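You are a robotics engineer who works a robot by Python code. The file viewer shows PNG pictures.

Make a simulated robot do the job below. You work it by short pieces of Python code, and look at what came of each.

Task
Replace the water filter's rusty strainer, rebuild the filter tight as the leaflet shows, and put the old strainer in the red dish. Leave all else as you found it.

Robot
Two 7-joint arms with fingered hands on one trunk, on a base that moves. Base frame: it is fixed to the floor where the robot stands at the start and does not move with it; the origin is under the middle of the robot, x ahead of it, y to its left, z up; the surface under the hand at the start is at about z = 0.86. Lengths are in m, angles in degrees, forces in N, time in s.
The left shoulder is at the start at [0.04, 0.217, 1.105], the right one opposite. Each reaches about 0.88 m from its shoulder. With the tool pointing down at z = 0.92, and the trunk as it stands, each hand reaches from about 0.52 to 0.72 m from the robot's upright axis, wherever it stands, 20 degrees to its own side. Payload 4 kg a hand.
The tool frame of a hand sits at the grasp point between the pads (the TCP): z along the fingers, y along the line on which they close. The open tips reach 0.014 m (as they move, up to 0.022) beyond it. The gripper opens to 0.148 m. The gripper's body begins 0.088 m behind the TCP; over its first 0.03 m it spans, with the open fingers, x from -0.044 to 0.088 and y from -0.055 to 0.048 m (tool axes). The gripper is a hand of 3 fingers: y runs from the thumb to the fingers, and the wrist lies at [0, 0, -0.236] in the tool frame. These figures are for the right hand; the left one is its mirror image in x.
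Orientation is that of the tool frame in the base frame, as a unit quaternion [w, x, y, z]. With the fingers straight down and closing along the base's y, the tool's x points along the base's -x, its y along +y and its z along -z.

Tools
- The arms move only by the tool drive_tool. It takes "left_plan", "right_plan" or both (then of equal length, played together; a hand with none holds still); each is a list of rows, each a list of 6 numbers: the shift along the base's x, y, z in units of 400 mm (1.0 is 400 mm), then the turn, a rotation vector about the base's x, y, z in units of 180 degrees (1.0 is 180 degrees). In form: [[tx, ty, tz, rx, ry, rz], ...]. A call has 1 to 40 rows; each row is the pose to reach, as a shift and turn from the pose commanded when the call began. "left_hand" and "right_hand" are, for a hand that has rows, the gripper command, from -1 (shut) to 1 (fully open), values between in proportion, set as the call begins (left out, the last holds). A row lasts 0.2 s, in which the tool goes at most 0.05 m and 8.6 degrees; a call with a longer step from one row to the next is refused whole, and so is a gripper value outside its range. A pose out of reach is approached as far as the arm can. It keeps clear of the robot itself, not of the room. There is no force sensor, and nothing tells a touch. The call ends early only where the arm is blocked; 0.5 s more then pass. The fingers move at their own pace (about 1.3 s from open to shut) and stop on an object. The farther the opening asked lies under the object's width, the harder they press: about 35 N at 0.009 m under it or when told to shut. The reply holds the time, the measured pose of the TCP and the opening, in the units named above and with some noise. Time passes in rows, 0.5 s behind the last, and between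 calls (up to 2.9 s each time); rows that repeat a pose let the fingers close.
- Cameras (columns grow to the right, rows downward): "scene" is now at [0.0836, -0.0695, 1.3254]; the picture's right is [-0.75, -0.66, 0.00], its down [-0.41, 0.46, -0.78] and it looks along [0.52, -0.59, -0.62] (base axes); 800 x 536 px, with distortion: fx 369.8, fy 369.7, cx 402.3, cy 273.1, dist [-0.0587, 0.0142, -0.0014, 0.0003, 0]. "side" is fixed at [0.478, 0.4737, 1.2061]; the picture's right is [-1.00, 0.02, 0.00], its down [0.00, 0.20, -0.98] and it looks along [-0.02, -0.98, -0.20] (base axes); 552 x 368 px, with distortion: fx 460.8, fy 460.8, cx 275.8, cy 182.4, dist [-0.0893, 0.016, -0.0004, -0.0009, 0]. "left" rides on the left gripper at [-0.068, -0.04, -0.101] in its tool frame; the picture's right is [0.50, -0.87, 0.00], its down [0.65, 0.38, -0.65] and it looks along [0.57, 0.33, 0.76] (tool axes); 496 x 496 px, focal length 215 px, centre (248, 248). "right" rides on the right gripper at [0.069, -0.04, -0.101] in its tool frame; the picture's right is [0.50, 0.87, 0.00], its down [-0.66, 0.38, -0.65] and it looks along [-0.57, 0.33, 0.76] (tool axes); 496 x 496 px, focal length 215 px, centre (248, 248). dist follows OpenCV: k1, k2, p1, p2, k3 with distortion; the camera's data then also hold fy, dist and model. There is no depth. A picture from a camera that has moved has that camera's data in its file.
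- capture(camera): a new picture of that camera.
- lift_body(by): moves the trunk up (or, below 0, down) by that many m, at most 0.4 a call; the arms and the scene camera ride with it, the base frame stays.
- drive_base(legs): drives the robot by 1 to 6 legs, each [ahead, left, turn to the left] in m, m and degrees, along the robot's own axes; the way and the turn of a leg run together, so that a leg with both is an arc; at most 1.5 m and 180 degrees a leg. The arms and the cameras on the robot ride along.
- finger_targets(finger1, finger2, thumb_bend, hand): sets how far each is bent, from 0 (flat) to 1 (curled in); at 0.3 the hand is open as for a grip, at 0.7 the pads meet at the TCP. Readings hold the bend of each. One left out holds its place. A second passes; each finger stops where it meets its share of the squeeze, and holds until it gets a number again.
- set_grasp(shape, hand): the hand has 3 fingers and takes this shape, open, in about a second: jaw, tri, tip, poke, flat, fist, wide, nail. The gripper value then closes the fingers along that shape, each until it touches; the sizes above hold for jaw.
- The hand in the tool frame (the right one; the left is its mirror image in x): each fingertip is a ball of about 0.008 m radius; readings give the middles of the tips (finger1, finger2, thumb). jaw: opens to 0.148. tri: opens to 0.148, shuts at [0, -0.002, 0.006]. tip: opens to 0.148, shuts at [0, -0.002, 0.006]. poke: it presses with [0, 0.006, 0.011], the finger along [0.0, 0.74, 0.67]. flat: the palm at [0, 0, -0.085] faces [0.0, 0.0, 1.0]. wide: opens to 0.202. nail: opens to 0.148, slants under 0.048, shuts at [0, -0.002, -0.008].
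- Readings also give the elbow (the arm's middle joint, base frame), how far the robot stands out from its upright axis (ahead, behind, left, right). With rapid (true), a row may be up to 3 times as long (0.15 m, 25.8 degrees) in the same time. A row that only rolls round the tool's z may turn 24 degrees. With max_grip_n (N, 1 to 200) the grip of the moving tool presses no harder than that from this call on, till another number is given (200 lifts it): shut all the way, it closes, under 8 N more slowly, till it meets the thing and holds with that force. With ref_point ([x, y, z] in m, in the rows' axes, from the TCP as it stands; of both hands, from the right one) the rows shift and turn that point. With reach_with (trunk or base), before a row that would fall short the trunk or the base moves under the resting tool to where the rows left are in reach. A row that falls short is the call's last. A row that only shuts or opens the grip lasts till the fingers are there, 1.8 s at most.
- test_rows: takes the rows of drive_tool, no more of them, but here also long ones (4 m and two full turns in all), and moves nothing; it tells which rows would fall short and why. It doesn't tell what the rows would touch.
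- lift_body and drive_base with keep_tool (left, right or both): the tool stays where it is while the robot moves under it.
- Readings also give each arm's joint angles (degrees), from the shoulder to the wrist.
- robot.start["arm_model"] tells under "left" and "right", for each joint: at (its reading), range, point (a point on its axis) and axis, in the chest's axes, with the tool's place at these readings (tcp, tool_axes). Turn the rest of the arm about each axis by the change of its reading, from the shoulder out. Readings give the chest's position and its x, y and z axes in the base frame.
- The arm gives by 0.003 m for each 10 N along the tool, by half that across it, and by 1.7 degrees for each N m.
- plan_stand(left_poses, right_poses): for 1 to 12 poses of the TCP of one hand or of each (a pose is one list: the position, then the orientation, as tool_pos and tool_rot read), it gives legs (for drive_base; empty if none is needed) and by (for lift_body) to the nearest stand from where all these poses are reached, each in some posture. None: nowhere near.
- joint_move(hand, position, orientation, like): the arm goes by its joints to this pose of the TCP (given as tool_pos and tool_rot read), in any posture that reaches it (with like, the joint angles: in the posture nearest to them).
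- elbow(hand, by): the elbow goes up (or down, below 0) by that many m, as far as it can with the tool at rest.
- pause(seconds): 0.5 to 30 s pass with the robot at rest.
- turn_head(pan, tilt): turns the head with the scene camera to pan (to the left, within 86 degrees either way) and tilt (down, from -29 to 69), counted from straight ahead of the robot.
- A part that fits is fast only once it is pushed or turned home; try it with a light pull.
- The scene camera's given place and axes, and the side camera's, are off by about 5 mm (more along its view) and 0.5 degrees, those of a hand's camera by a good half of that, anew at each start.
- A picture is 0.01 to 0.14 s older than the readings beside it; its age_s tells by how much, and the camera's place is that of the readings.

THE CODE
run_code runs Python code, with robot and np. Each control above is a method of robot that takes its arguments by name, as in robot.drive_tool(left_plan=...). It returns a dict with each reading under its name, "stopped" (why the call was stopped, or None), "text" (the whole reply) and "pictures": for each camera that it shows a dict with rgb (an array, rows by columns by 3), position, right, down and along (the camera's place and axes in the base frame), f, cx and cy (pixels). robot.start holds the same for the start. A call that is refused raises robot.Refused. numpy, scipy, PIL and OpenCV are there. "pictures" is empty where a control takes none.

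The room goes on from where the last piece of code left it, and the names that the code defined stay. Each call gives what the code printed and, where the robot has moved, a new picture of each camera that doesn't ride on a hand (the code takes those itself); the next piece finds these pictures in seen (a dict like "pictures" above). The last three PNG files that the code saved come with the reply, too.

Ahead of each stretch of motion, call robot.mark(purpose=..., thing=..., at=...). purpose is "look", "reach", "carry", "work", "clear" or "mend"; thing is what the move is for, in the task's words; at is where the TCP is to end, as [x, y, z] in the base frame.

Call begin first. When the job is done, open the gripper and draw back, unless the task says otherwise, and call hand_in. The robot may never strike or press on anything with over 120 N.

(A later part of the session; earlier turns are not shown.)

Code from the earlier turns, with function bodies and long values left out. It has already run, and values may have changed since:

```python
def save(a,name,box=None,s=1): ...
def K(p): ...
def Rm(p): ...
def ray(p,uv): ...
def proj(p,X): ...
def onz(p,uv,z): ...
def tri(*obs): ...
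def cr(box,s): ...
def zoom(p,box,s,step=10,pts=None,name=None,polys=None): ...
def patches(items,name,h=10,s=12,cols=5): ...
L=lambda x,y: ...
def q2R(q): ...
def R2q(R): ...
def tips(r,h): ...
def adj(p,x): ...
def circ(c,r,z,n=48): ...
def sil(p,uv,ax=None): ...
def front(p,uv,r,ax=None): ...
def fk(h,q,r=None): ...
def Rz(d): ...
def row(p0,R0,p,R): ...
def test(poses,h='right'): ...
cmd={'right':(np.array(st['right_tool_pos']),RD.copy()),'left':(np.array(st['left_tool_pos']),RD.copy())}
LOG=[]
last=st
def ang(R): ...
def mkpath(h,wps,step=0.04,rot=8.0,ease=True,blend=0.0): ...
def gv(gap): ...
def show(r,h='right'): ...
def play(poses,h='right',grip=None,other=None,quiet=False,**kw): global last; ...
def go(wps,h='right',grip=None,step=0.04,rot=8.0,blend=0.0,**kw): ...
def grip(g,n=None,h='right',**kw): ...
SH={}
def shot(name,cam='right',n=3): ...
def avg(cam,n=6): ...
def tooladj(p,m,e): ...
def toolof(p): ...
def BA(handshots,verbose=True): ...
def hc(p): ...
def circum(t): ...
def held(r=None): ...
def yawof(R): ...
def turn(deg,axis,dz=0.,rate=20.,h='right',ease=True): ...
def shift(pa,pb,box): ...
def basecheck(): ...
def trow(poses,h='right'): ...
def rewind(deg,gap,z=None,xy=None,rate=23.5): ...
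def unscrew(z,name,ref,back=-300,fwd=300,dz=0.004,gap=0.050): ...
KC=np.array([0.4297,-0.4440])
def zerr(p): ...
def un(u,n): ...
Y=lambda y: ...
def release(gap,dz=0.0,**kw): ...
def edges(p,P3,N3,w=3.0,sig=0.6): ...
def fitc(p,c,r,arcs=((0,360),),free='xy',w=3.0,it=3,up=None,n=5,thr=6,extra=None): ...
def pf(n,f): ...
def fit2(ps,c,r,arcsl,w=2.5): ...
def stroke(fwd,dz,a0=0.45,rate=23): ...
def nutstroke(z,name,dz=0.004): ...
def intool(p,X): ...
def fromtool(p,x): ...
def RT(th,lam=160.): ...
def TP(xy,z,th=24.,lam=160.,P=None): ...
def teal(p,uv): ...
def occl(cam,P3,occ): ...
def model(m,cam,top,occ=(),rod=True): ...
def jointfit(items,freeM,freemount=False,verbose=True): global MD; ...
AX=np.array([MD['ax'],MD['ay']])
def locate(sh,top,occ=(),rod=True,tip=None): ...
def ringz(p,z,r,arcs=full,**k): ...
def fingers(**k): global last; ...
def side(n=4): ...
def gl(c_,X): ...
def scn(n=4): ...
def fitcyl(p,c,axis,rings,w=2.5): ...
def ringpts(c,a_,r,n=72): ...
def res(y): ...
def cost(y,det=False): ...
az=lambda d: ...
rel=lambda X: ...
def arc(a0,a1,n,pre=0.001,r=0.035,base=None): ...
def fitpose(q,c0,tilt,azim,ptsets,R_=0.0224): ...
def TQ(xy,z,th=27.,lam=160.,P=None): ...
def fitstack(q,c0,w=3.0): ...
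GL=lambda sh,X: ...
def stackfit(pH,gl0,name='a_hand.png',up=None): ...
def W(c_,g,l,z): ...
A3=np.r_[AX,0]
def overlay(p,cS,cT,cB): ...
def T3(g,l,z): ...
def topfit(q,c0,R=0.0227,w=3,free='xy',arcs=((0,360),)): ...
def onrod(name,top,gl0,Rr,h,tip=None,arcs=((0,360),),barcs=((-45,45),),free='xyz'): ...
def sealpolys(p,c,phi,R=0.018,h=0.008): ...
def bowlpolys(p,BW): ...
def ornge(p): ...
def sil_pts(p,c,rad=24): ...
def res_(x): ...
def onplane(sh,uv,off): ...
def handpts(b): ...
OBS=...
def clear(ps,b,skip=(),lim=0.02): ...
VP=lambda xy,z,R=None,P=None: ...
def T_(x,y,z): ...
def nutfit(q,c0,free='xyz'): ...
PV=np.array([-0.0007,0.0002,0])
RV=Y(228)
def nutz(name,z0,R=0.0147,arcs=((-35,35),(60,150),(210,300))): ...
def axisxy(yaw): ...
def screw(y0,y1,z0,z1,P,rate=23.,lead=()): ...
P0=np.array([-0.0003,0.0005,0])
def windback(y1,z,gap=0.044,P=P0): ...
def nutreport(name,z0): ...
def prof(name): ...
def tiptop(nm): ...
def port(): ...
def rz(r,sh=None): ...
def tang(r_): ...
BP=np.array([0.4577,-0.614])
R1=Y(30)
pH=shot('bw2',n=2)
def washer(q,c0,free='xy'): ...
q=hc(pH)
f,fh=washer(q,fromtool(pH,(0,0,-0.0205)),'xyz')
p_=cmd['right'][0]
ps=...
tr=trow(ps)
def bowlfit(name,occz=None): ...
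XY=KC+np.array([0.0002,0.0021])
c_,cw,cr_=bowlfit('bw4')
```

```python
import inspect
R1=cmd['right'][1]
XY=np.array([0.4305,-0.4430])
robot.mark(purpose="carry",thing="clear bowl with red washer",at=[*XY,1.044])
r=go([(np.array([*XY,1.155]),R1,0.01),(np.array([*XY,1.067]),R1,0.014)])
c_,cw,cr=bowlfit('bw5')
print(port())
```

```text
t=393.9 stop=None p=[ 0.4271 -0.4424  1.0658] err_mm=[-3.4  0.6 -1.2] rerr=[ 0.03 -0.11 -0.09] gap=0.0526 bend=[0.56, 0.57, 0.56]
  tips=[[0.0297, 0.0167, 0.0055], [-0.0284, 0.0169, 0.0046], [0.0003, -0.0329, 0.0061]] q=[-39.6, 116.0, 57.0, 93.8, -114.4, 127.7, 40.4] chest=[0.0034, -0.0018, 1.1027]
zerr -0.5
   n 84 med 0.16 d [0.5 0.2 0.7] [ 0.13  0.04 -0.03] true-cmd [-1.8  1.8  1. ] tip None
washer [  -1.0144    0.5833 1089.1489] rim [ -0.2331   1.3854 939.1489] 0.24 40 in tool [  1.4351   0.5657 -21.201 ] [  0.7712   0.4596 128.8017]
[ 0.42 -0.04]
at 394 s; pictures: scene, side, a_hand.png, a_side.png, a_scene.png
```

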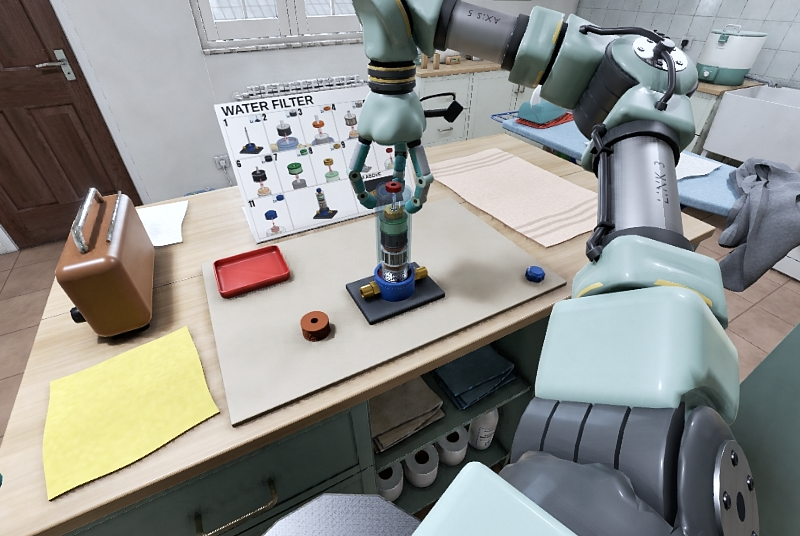

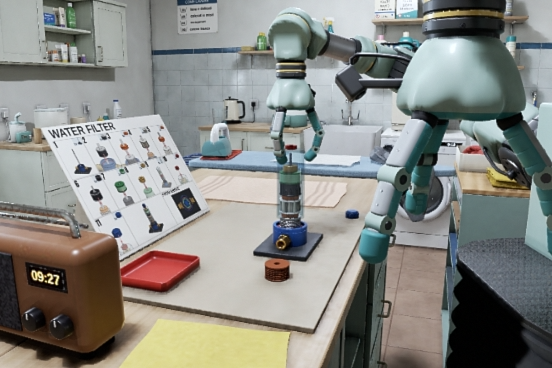

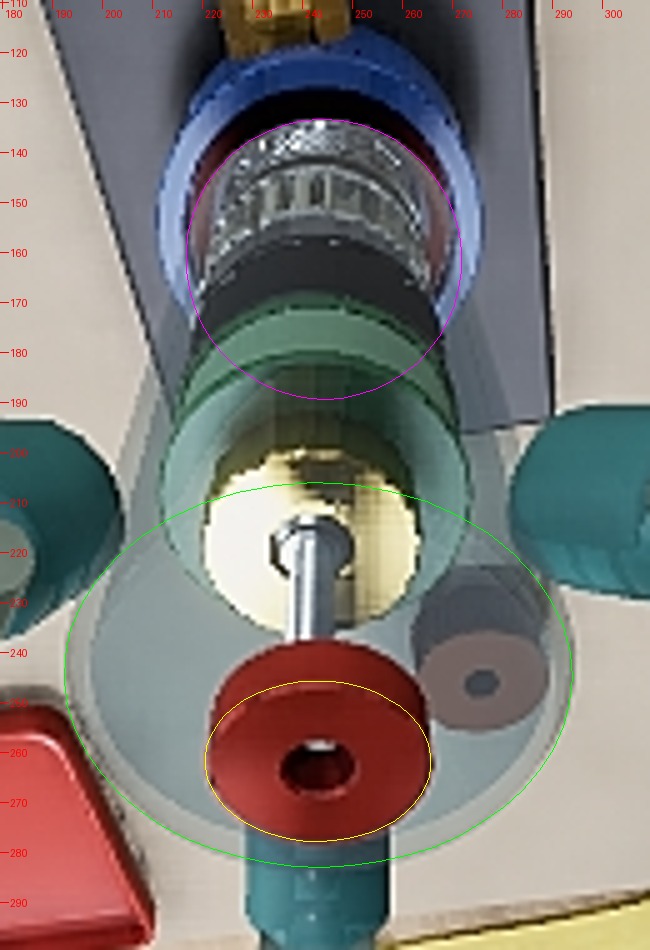

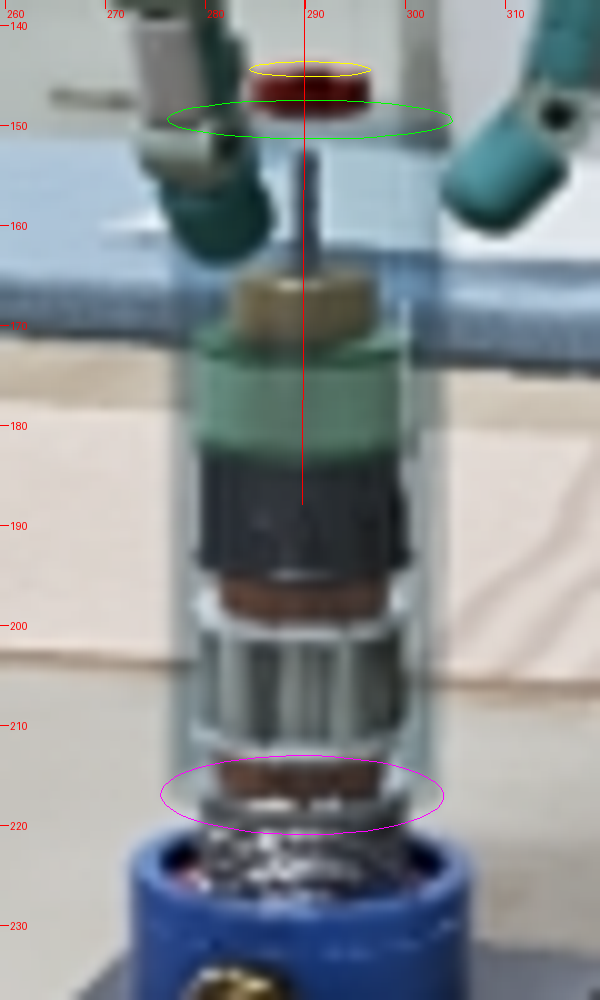

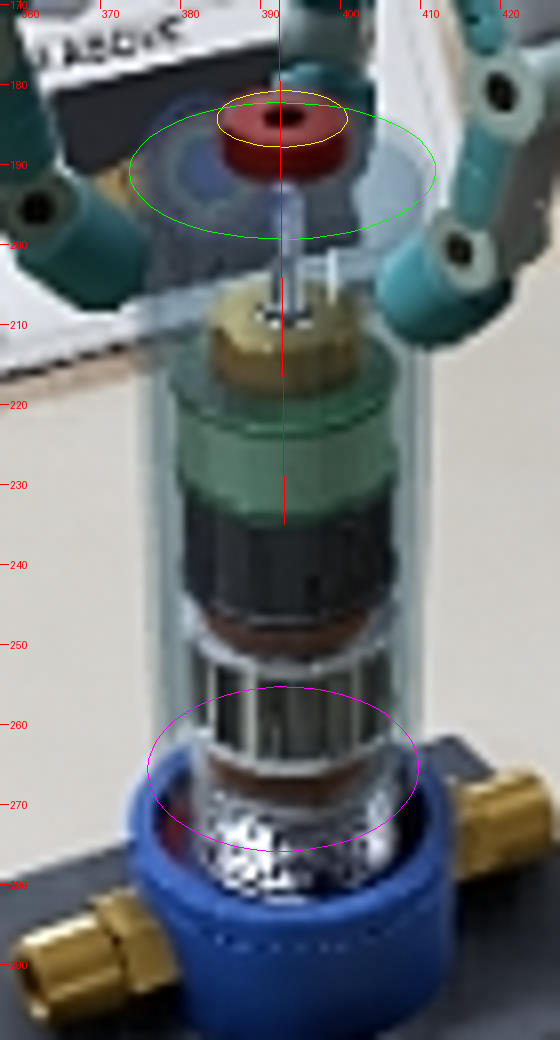

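```python
XY=np.array([0.4312,-0.4437])
r=go([(np.array([*XY,1.064]),R1,0.003),(np.array([*XY,1.050]),R1,0.005)])
c_,cw,cr=bowlfit('bw6')
print(port())
```

```text
t=395.4 stop=None p=[ 0.4296 -0.4432  1.0495] err_mm=[-1.6  0.5 -0.5] rerr=[ 0.    0.   -0.09] gap=0.0526 bend=[0.56, 0.57, 0.56]
  tips=[[0.0297, 0.0167, 0.0055], [-0.0284, 0.0169, 0.0046], [0.0003, -0.0329, 0.0061]] q=[-41.3, 115.1, 57.2, 95.1, -114.0, 125.2, 42.4] chest=[0.0034, -0.0018, 1.1027]
zerr 0.3
   n 77 med 0.14 d [-0.1 -0.   0.7] [ 0.04 -0.    0.04] true-cmd [-1.3  2.4  1.9] tip None
washer [   0.187     0.5309 1073.0817] rim [  0.9073   0.9404 923.0817] 0.25 40 in tool [  1.4481   0.6282 -21.2002] [  0.7571   0.3927 128.8003]
[ 0.42 -0.04]
at 395 s; pictures: scene, side, a_hand.png, a_side.png, a_scene.png
```

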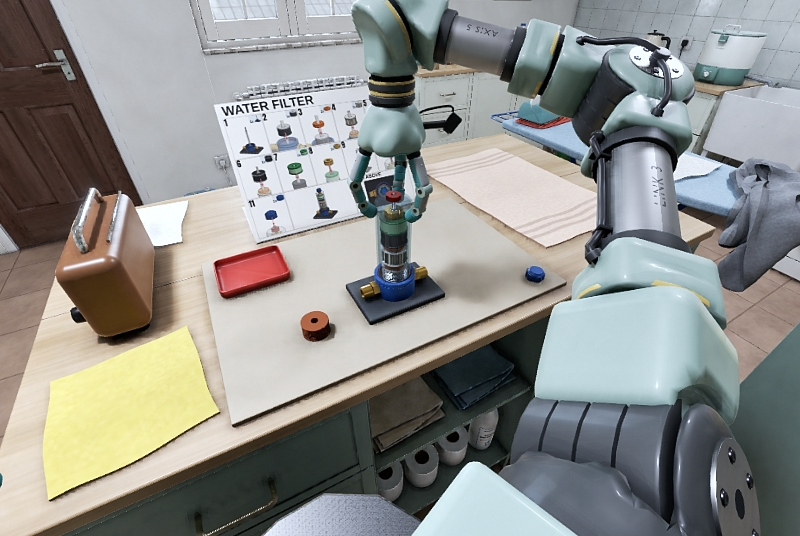

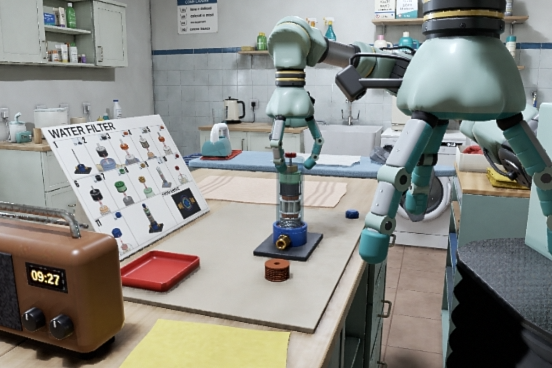

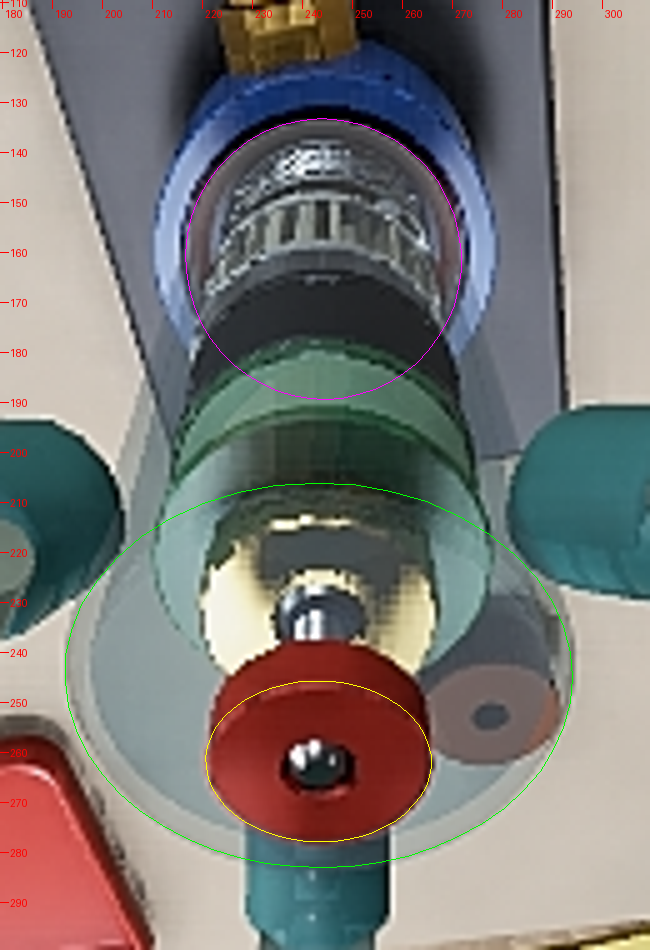

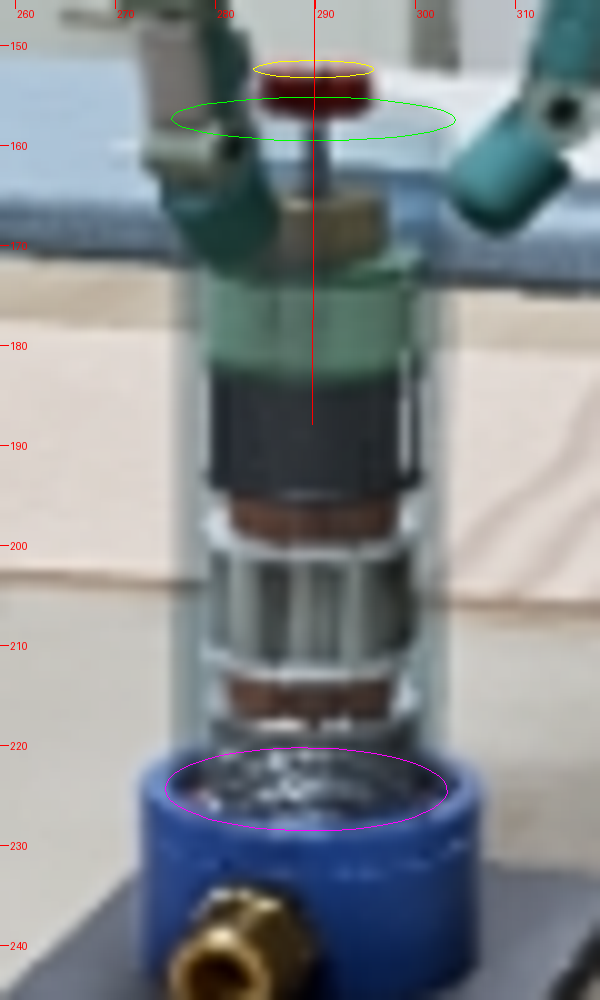

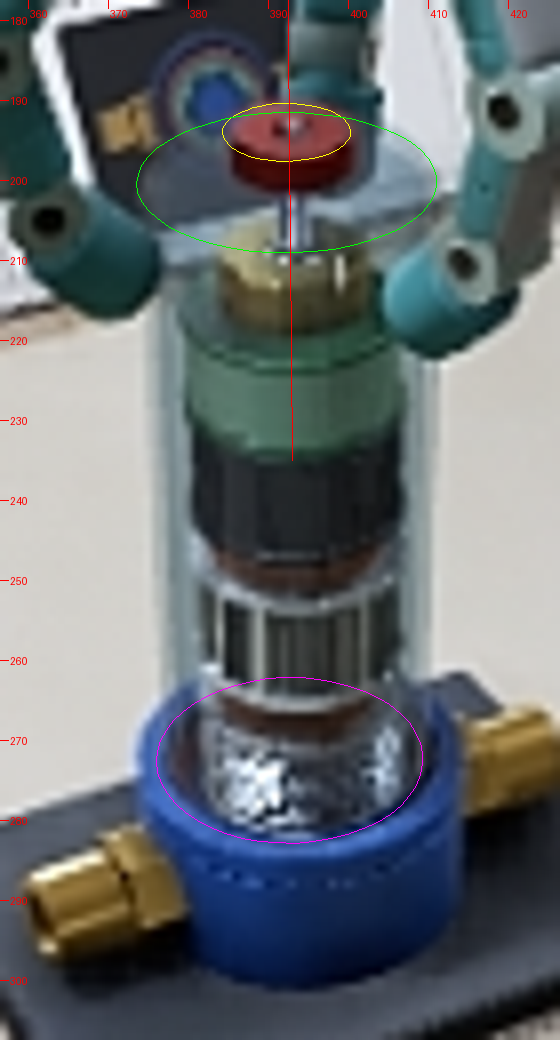

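```python
XY=np.array([0.4309,-0.4441])
r=go([(np.array([*XY,1.0420]),R1,0.003)])
c_,cw,cr=bowlfit('bw7')
print(port())
```

```text
t=396.5 stop=None p=[ 0.4303 -0.4429  1.0431] err_mm=[-0.6  1.2  1.1] rerr=[ 0.03 -0.11 -0.09] gap=0.0526 bend=[0.56, 0.57, 0.56]
  tips=[[0.0297, 0.0167, 0.0055], [-0.0284, 0.0169, 0.0046], [0.0003, -0.0329, 0.0061]] q=[-42.0, 114.5, 57.2, 95.9, -113.9, 124.0, 43.4] chest=[0.0034, -0.0016, 1.1028]
zerr 1.1
   n 78 med 0.16 d [0.7 0.2 1.1] [ 0.02 -0.17  0.02] true-cmd [-1.2  2.2  2.3] tip None
washer [   0.273     1.3561 1065.4771] rim [  0.849    0.6422 915.4771] 1.09 40 in tool [  0.5359   1.6902 -21.1968] [  0.6498   0.4856 128.8011]
[ 0.43 -0.03]
at 397 s; pictures: scene, side, a_hand.png, a_side.png, a_scene.png
```

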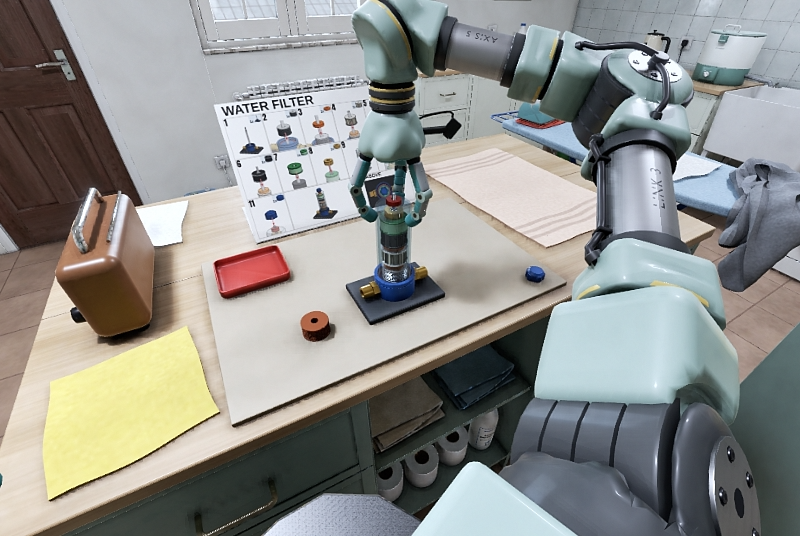

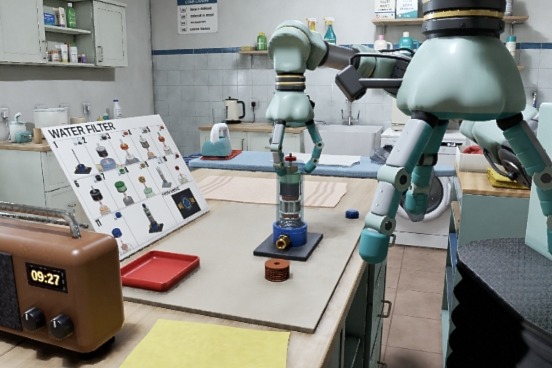

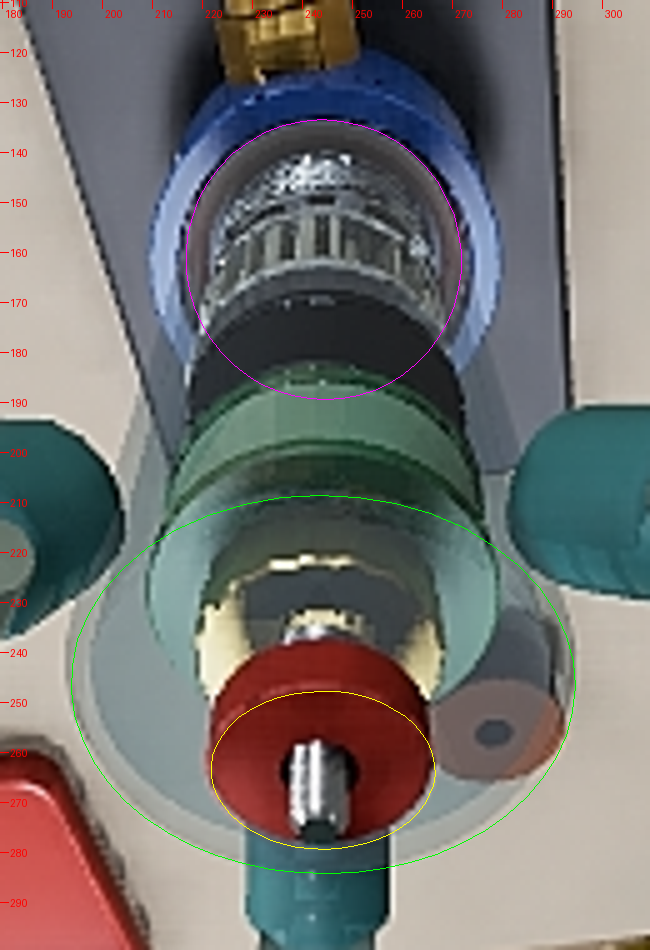

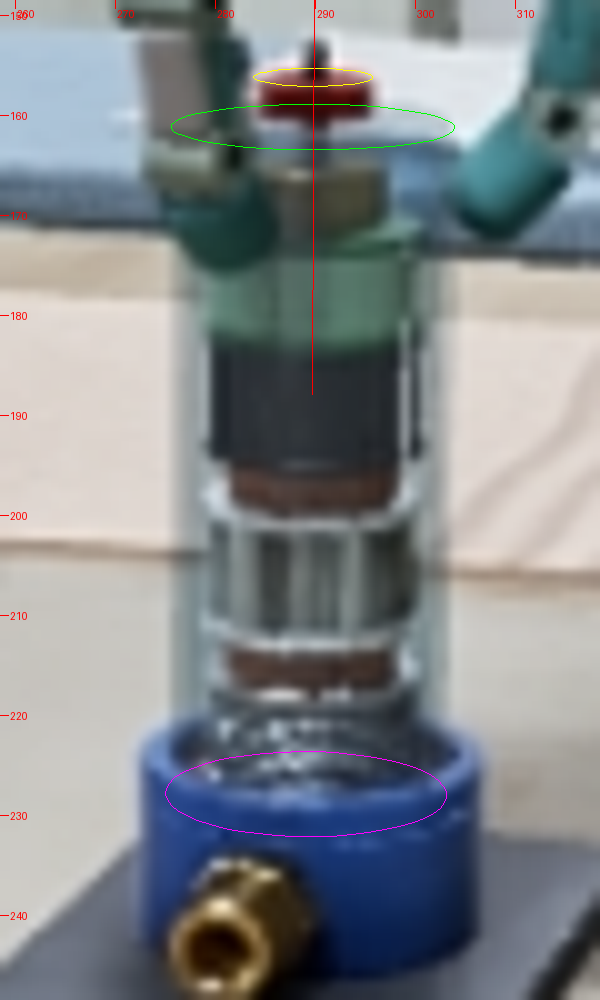

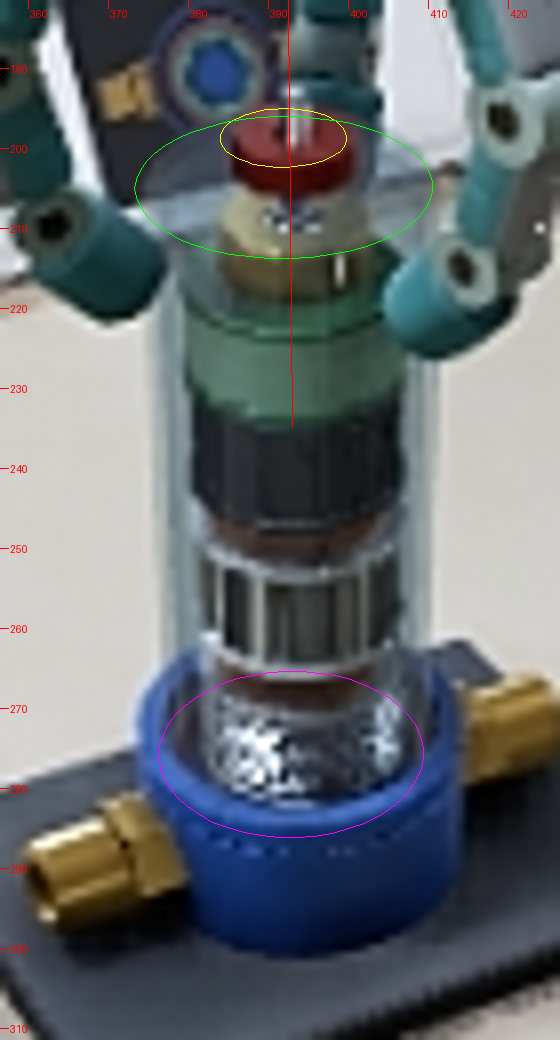

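```python
print([k for k in SH.keys()])
for k in SH:
    if k.startswith('k') or k.startswith('n'):
        p=SH[k]; print(k, p['cmd'][0], round(yawof(p['cmd'][1]),1), p['r'].get('right_opening',None), np.round(p['r']['right_tool_pos'],4))
print(OBS)
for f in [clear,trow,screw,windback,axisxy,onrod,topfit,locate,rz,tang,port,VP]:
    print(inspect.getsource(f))
print(P0,PV,RV)
```

```text
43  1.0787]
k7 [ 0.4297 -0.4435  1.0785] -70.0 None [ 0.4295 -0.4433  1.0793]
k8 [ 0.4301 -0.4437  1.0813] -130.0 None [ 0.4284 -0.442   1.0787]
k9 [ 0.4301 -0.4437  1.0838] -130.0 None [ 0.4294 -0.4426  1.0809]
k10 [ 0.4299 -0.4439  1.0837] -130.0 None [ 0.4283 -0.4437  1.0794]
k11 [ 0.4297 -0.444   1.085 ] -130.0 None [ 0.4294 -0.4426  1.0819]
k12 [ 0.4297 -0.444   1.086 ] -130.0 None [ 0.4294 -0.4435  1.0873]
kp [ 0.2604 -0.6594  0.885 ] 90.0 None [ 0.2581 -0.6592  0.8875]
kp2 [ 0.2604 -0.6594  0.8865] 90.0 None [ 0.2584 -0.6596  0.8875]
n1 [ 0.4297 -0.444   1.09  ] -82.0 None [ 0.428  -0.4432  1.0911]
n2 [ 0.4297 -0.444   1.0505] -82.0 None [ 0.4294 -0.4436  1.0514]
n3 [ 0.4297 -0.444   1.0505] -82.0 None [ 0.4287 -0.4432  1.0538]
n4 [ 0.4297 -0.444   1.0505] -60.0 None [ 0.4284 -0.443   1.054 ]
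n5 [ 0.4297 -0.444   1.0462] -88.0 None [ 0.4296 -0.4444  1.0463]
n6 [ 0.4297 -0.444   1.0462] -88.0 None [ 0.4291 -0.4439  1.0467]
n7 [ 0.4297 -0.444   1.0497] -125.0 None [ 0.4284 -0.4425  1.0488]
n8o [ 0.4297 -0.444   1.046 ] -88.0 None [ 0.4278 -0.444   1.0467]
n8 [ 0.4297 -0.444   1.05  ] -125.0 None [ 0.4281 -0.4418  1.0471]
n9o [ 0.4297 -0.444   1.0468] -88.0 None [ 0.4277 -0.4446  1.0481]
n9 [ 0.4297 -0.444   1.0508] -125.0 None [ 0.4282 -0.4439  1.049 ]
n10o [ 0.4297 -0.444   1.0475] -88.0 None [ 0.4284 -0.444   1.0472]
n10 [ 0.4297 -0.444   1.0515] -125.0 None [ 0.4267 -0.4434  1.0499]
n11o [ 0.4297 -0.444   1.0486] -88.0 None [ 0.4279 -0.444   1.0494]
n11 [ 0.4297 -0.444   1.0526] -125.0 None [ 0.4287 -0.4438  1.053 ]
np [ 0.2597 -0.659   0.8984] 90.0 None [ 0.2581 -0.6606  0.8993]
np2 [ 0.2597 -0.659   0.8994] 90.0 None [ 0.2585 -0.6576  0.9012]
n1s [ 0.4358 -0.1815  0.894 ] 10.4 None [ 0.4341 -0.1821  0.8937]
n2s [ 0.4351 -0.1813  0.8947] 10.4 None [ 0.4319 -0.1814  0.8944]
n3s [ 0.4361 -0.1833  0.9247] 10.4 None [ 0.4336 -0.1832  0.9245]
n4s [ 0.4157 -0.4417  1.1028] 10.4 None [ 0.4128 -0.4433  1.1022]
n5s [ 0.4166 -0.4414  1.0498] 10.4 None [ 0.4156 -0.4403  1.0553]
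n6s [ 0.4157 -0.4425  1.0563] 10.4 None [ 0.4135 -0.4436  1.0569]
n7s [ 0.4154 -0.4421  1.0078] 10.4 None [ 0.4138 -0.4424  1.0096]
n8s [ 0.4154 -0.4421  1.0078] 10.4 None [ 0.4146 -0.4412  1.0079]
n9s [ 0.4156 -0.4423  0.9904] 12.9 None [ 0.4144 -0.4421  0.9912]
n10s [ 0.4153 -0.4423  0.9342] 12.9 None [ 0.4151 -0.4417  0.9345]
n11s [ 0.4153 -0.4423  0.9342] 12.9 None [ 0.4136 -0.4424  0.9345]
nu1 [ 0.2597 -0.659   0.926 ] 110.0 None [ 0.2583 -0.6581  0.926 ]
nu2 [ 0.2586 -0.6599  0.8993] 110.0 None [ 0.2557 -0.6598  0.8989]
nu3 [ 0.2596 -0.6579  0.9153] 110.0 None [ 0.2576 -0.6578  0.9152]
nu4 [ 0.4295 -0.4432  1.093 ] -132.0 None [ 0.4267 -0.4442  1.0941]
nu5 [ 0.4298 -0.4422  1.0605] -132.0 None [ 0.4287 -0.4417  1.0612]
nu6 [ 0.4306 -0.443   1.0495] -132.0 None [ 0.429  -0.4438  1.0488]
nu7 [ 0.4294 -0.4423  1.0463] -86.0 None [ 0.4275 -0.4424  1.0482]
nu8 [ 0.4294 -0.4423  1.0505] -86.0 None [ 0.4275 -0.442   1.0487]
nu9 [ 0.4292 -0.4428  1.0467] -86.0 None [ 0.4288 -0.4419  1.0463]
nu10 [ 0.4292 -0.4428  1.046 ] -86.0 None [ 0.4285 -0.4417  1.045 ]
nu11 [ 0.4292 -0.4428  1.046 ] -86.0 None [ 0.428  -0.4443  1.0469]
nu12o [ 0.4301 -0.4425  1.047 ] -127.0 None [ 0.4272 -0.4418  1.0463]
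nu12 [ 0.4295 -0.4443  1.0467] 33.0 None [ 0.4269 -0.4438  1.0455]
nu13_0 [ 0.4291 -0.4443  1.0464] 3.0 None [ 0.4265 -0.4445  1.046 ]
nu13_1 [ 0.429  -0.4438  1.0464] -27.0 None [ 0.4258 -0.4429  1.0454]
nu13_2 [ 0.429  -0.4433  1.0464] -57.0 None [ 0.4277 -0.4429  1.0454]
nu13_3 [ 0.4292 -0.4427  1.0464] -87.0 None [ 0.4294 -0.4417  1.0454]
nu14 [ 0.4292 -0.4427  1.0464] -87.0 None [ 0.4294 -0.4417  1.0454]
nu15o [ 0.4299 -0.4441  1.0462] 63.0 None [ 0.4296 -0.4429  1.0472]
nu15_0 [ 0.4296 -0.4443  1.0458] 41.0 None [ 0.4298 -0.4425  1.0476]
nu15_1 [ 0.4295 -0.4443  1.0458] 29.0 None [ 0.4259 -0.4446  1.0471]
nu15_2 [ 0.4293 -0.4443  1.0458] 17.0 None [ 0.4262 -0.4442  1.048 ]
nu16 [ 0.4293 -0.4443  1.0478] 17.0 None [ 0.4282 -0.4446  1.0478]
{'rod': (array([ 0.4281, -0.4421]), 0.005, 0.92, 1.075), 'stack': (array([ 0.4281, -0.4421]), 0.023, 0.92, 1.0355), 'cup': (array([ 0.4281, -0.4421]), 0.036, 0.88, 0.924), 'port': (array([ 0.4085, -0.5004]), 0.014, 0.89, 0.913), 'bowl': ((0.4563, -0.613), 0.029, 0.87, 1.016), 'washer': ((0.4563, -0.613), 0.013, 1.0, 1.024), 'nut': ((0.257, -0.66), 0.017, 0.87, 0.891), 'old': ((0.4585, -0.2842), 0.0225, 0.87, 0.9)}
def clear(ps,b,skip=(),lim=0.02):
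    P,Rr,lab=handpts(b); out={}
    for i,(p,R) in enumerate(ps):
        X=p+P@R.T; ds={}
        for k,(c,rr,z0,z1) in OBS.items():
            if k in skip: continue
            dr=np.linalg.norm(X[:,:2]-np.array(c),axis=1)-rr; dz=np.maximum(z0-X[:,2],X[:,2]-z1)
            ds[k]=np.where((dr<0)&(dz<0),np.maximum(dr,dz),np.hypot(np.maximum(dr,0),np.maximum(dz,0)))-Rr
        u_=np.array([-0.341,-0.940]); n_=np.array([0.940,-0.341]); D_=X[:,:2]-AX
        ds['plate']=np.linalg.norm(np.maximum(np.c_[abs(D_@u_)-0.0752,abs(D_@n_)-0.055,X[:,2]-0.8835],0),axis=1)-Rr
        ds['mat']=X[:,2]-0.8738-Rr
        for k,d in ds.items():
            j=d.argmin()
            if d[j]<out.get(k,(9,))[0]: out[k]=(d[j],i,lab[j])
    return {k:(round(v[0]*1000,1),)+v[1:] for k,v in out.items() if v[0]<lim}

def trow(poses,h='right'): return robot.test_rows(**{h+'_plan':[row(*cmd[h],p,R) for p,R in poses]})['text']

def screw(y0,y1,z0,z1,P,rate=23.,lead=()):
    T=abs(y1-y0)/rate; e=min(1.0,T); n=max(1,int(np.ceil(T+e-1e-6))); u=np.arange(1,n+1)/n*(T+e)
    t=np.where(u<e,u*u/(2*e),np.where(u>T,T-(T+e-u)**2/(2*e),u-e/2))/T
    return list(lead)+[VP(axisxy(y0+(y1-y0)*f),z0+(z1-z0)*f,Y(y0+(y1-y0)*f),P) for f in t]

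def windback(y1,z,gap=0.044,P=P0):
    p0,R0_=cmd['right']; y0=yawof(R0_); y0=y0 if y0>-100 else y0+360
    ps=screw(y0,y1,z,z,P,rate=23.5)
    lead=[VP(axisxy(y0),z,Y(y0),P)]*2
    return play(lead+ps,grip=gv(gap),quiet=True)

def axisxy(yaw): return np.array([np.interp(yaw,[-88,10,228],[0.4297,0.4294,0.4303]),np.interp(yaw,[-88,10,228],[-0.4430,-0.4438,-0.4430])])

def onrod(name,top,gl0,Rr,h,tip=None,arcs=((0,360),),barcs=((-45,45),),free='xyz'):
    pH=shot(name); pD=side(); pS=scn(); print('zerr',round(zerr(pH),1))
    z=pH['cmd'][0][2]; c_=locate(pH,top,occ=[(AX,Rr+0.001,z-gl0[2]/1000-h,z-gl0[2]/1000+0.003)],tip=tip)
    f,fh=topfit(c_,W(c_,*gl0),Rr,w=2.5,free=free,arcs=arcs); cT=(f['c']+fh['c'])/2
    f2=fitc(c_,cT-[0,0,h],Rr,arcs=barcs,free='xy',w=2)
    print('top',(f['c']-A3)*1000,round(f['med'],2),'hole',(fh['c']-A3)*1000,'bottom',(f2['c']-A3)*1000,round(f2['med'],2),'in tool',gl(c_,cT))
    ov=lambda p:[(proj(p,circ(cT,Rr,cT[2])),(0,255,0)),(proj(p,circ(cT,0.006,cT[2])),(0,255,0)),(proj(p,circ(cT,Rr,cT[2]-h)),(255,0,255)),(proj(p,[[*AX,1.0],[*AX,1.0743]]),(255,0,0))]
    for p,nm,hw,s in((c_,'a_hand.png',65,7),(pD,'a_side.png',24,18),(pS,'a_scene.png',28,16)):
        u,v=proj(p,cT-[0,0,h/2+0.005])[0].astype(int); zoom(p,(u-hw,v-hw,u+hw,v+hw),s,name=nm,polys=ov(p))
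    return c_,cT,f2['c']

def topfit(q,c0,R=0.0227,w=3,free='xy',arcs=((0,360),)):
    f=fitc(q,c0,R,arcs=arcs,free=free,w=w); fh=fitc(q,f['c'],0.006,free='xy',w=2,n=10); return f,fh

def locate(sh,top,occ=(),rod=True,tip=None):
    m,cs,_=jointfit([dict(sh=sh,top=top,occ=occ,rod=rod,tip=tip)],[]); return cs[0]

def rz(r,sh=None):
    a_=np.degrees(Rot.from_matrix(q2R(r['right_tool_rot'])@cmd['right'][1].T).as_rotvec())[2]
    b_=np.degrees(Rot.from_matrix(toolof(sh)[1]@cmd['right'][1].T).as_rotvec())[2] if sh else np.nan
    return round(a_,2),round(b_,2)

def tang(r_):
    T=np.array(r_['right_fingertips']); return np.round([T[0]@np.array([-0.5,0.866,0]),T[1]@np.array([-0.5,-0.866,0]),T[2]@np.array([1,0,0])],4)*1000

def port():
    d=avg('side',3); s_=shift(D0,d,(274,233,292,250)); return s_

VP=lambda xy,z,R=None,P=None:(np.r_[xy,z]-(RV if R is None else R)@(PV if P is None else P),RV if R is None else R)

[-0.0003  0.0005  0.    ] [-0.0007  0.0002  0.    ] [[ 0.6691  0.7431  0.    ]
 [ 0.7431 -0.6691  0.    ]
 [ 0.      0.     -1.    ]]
at 397 s; pictures: none, as the robot has not moved
```

```python
from PIL import Image
ks=[k for k in SH if k.startswith('k')]
for k in ks:
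    p=SH[k]; print(k,p['cmd'][0],round(yawof(p['cmd'][1]),1),[ (a,np.round(b,4)) for a,b in p['r'].items() if a.startswith('right') and ('open' in a or 'gap' in a or 'tips' in a)])
ims=[]
for k in ['k2','k3','k4','k12','kp','kp2']:
    if k in SH:
        a=SH[k]['rgb'][150:290,175:315]; ims.append(np.array(Image.fromarray(np.clip(a,0,255).astype(np.uint8)).resize((490,490),Image.BICUBIC)))
while len(ims)<6: ims.append(ims[-1]*0)
Image.fromarray(np.vstack([np.hstack(ims[:3]),np.hstack(ims[3:])])).save('a_k.png')
pS=scn(); u,v=proj(pS,[0.257,-0.660,0.885])[0].astype(int)
zoom(pS,(u-25,v-25,u+25,v+25),16,name='a_scene.png',polys=[(proj(pS,circ(np.array([0.257,-0.660,0]),0.0165,0.891)),(255,255,0))])
print(last.keys())
```

```text
k1 [ 0.4305 -0.4428  1.125 ] -100.0 [('right_finger_gap', np.float64(0.0743)), ('right_fingertips', array([[ 0.0389,  0.0223,  0.0065],
       [-0.0384,  0.0223,  0.0058],
       [ 0.0006, -0.0442,  0.0063]]))]
k2 [ 0.43   -0.4428  1.077 ] -100.0 [('right_finger_gap', np.float64(0.0551)), ('right_fingertips', array([[ 0.0316,  0.0177,  0.0063],
       [-0.031 ,  0.0187,  0.0058],
       [-0.001 , -0.0363,  0.0062]]))]
k3 [ 0.43   -0.4428  1.077 ] -100.0 [('right_finger_gap', np.float64(0.0294)), ('right_fingertips', array([[ 0.0179,  0.0098,  0.0048],
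       [-0.0206,  0.012 ,  0.0068],
       [-0.0003, -0.0215,  0.0049]]))]
k4 [ 0.4297 -0.4428  1.077 ] -84.0 [('right_finger_gap', np.float64(0.0297)), ('right_fingertips', array([[ 0.0175,  0.0111,  0.0042],
       [-0.0206,  0.012 ,  0.0068],
       [-0.0003, -0.0215,  0.0049]]))]
k5 [ 0.4291 -0.4446  1.0785] 60.0 [('right_finger_gap', np.float64(0.0305)), ('right_fingertips', array([[ 0.0175,  0.0115,  0.0061],
       [-0.0198,  0.0109,  0.0058],
       [-0.0003, -0.0215,  0.0049]]))]
k6 [ 0.4304 -0.4435  1.0815] -130.0 [('right_finger_gap', np.float64(0.0307)), ('right_fingertips', array([[ 0.0172,  0.0098,  0.0051],
       [-0.0198,  0.0109,  0.0058],
       [-0.0003, -0.0215,  0.0049]]))]
k7 [ 0.4297 -0.4435  1.0785] -70.0 [('right_finger_gap', np.float64(0.0503)), ('right_fingertips', array([[ 0.0288,  0.0159,  0.0056],
       [-0.0287,  0.0165,  0.0052],
       [ 0.0002, -0.0328,  0.006 ]]))]
k8 [ 0.4301 -0.4437  1.0813] -130.0 [('right_finger_gap', np.float64(0.03)), ('right_fingertips', array([[ 0.0185,  0.0115,  0.0053],
       [-0.0206,  0.0111,  0.0053],
       [-0.0002, -0.0202,  0.0049]]))]
k9 [ 0.4301 -0.4437  1.0838] -130.0 [('right_finger_gap', np.float64(0.0299)), ('right_fingertips', array([[ 0.0185,  0.0115,  0.0053],
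       [-0.0191,  0.0118,  0.0051],
       [-0.0002, -0.0202,  0.0049]]))]
k10 [ 0.4299 -0.4439  1.0837] -130.0 [('right_finger_gap', np.float64(0.0316)), ('right_fingertips', array([[ 0.0206,  0.0109,  0.0056],
       [-0.0172,  0.0114,  0.0054],
       [-0.0004, -0.0221,  0.0043]]))]
k11 [ 0.4297 -0.444   1.085 ] -130.0 [('right_finger_gap', np.float64(0.0307)), ('right_fingertips', array([[ 0.0179,  0.0092,  0.005 ],
       [-0.0195,  0.0117,  0.0049],
       [-0.0002, -0.0207,  0.0057]]))]
k12 [ 0.4297 -0.444   1.086 ] -130.0 [('right_finger_gap', np.float64(0.0306)), ('right_fingertips', array([[ 0.0192,  0.0112,  0.0047],
       [-0.0187,  0.0122,  0.0046],
       [ 0.0006, -0.0191,  0.0034]]))]
kp [ 0.2604 -0.6594  0.885 ] 90.0 [('right_finger_gap', np.float64(0.0307)), ('right_fingertips', array([[ 0.0192,  0.0112,  0.0047],
       [-0.0187,  0.0122,  0.0046],
       [ 0.0006, -0.0191,  0.0034]]))]
kp2 [ 0.2604 -0.6594  0.8865] 90.0 [('right_finger_gap', np.float64(0.0492)), ('right_fingertips', array([[ 0.029 ,  0.0166,  0.0063],
       [-0.0289,  0.0176,  0.0057],
       [ 0.0004, -0.0312,  0.0053]]))]
dict_keys(['stopped', 'text', 't', 'left_tool_pos', 'left_tool_rot', 'left_finger_gap', 'left_shape', 'left_bend', 'left_fingertips', 'left_joint angles', 'left_elbow', 'right_tool_pos', 'right_tool_rot', 'right_finger_gap', 'right_shape', 'right_bend', 'right_fingertips', 'right_joint angles', 'right_elbow', "right joints allow a turn about the tool's z of", 'trunk travel left (down, up)', 'robot x, y, heading', 'stands out', 'chest position', 'chest axes', 'head pan, tilt', 'pictures'])
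at 397 s; pictures: a_k.png, a_scene.png
```

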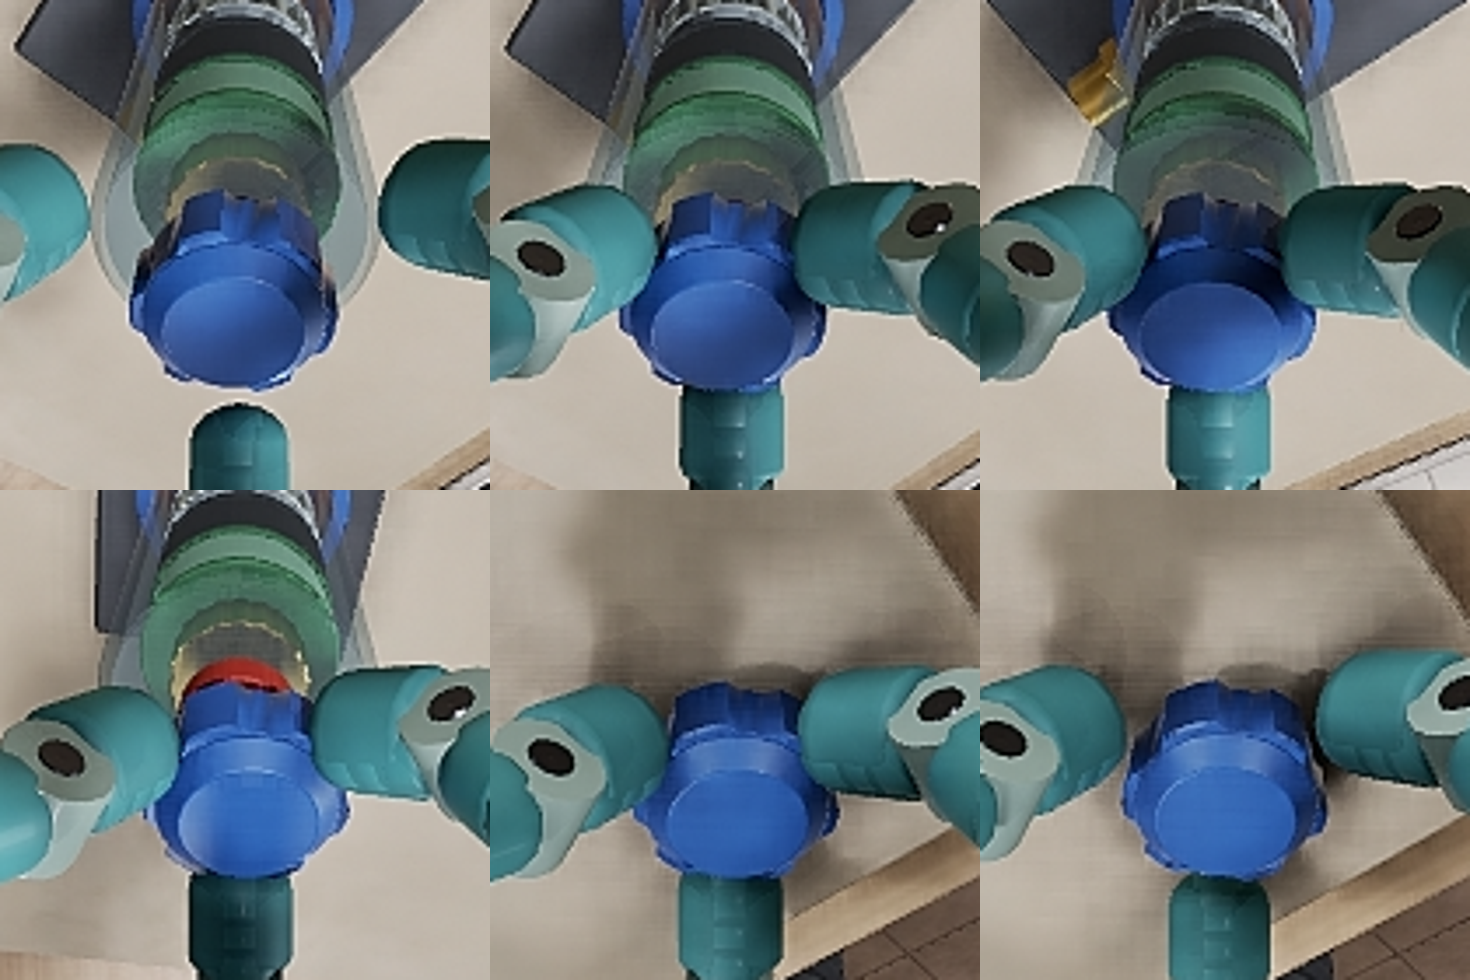

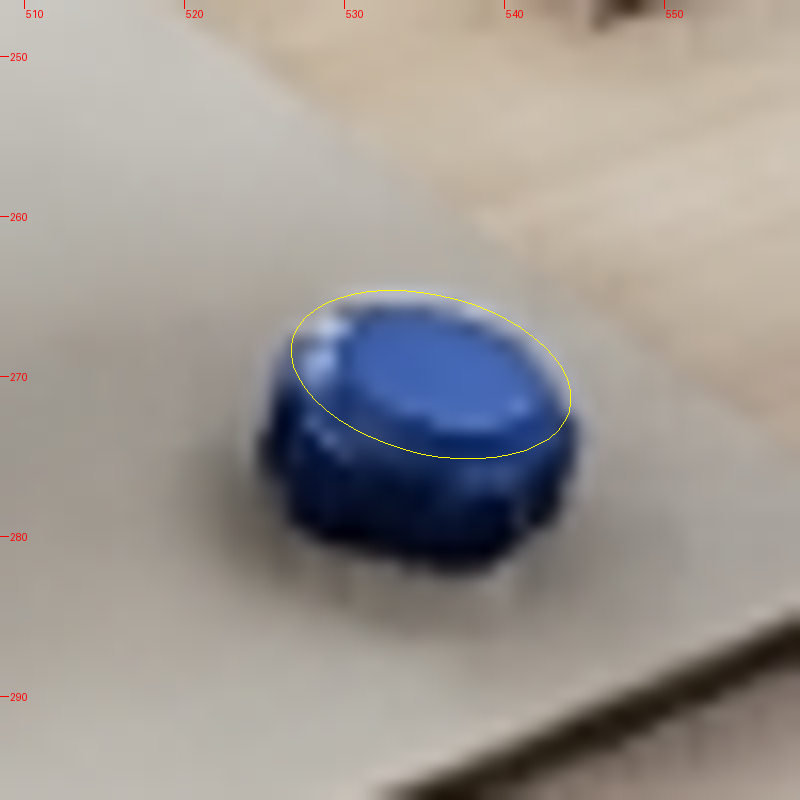

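```python
OBS['bowl']=(AX,0.029,0.916,1.058); OBS['washer']=(AX,0.012,1.058,1.066); OBS['knob']=OBS.pop('nut')
p0=cmd['right'][0]
KP=np.array([0.2600,-0.6595])
wps=[(p0+[0,0,0.002],R1,0.002),(np.array([*XY,1.104]),R1,0.03),(np.array([0.385,-0.505,1.10]),Y(48)),(np.array([0.29,-0.622,0.965]),Y(82)),(np.array([*KP,0.925]),Y(90),0.03)]
ps=mkpath('right',wps,0.04,8,blend=0.7)
print(len(ps),trow(ps)); print(clear(ps,[0.48,0.48,0.48]))
for r_ in LOG[-400:]:
    if 0.07<r_['right_finger_gap']<0.09: b_=(r_['right_finger_gap'],r_['right_bend'])
print(b_)
```

```text
14 every row is in reach
right fingertips at the last pose, as now bent (base frame): [[0.241, -0.69, 0.92], [0.241, -0.632, 0.92], [0.291, -0.66, 0.919]]
{'rod': (np.float64(14.7), 4, 'f2'), 'stack': (np.float64(13.6), 0, 'f1'), 'bowl': (np.float64(7.1), 0, 'f1')}
(0.0834, [0.47, 0.47, 0.47])
at 397 s; pictures: scene, side
```

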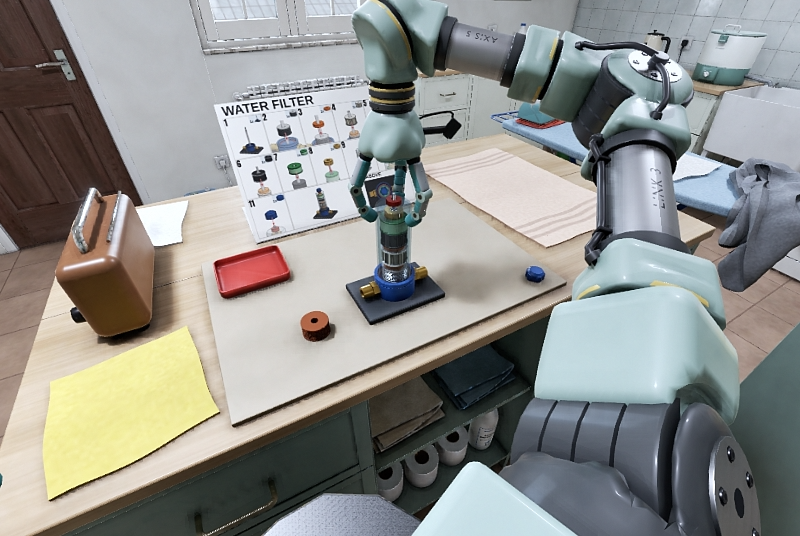

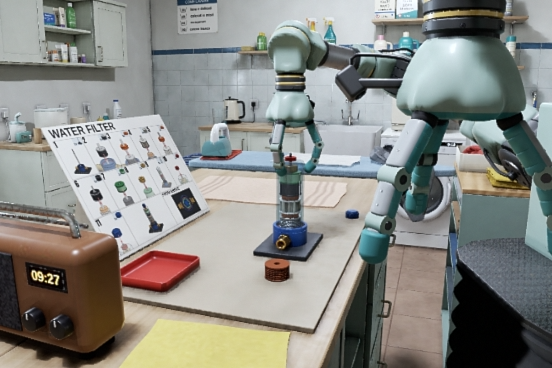

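```python
robot.mark(purpose="clear",thing="clear bowl",at=[*XY,1.104])
r=release(0.078,0.001)
c_,cw,cr=bowlfit('bw8')
print(port(), r['right_finger_gap'])
```

```text
zerr 0.5
   n 85 med 0.14 d [ 0.2 -0.3  1.1] [0.04 0.   0.05] true-cmd [-1.3  1.4  1. ] tip None
washer [   0.8601    0.5716 1065.1653] rim [  1.4048  -0.1363 915.1653] 0.52 40 in tool [ -0.0516   1.332  -21.1974] [ -0.0309   0.1612 128.8007]
[ 0.42 -0.03] 0.0772
at 398 s; pictures: scene, side, a_hand.png, a_side.png, a_scene.png
```

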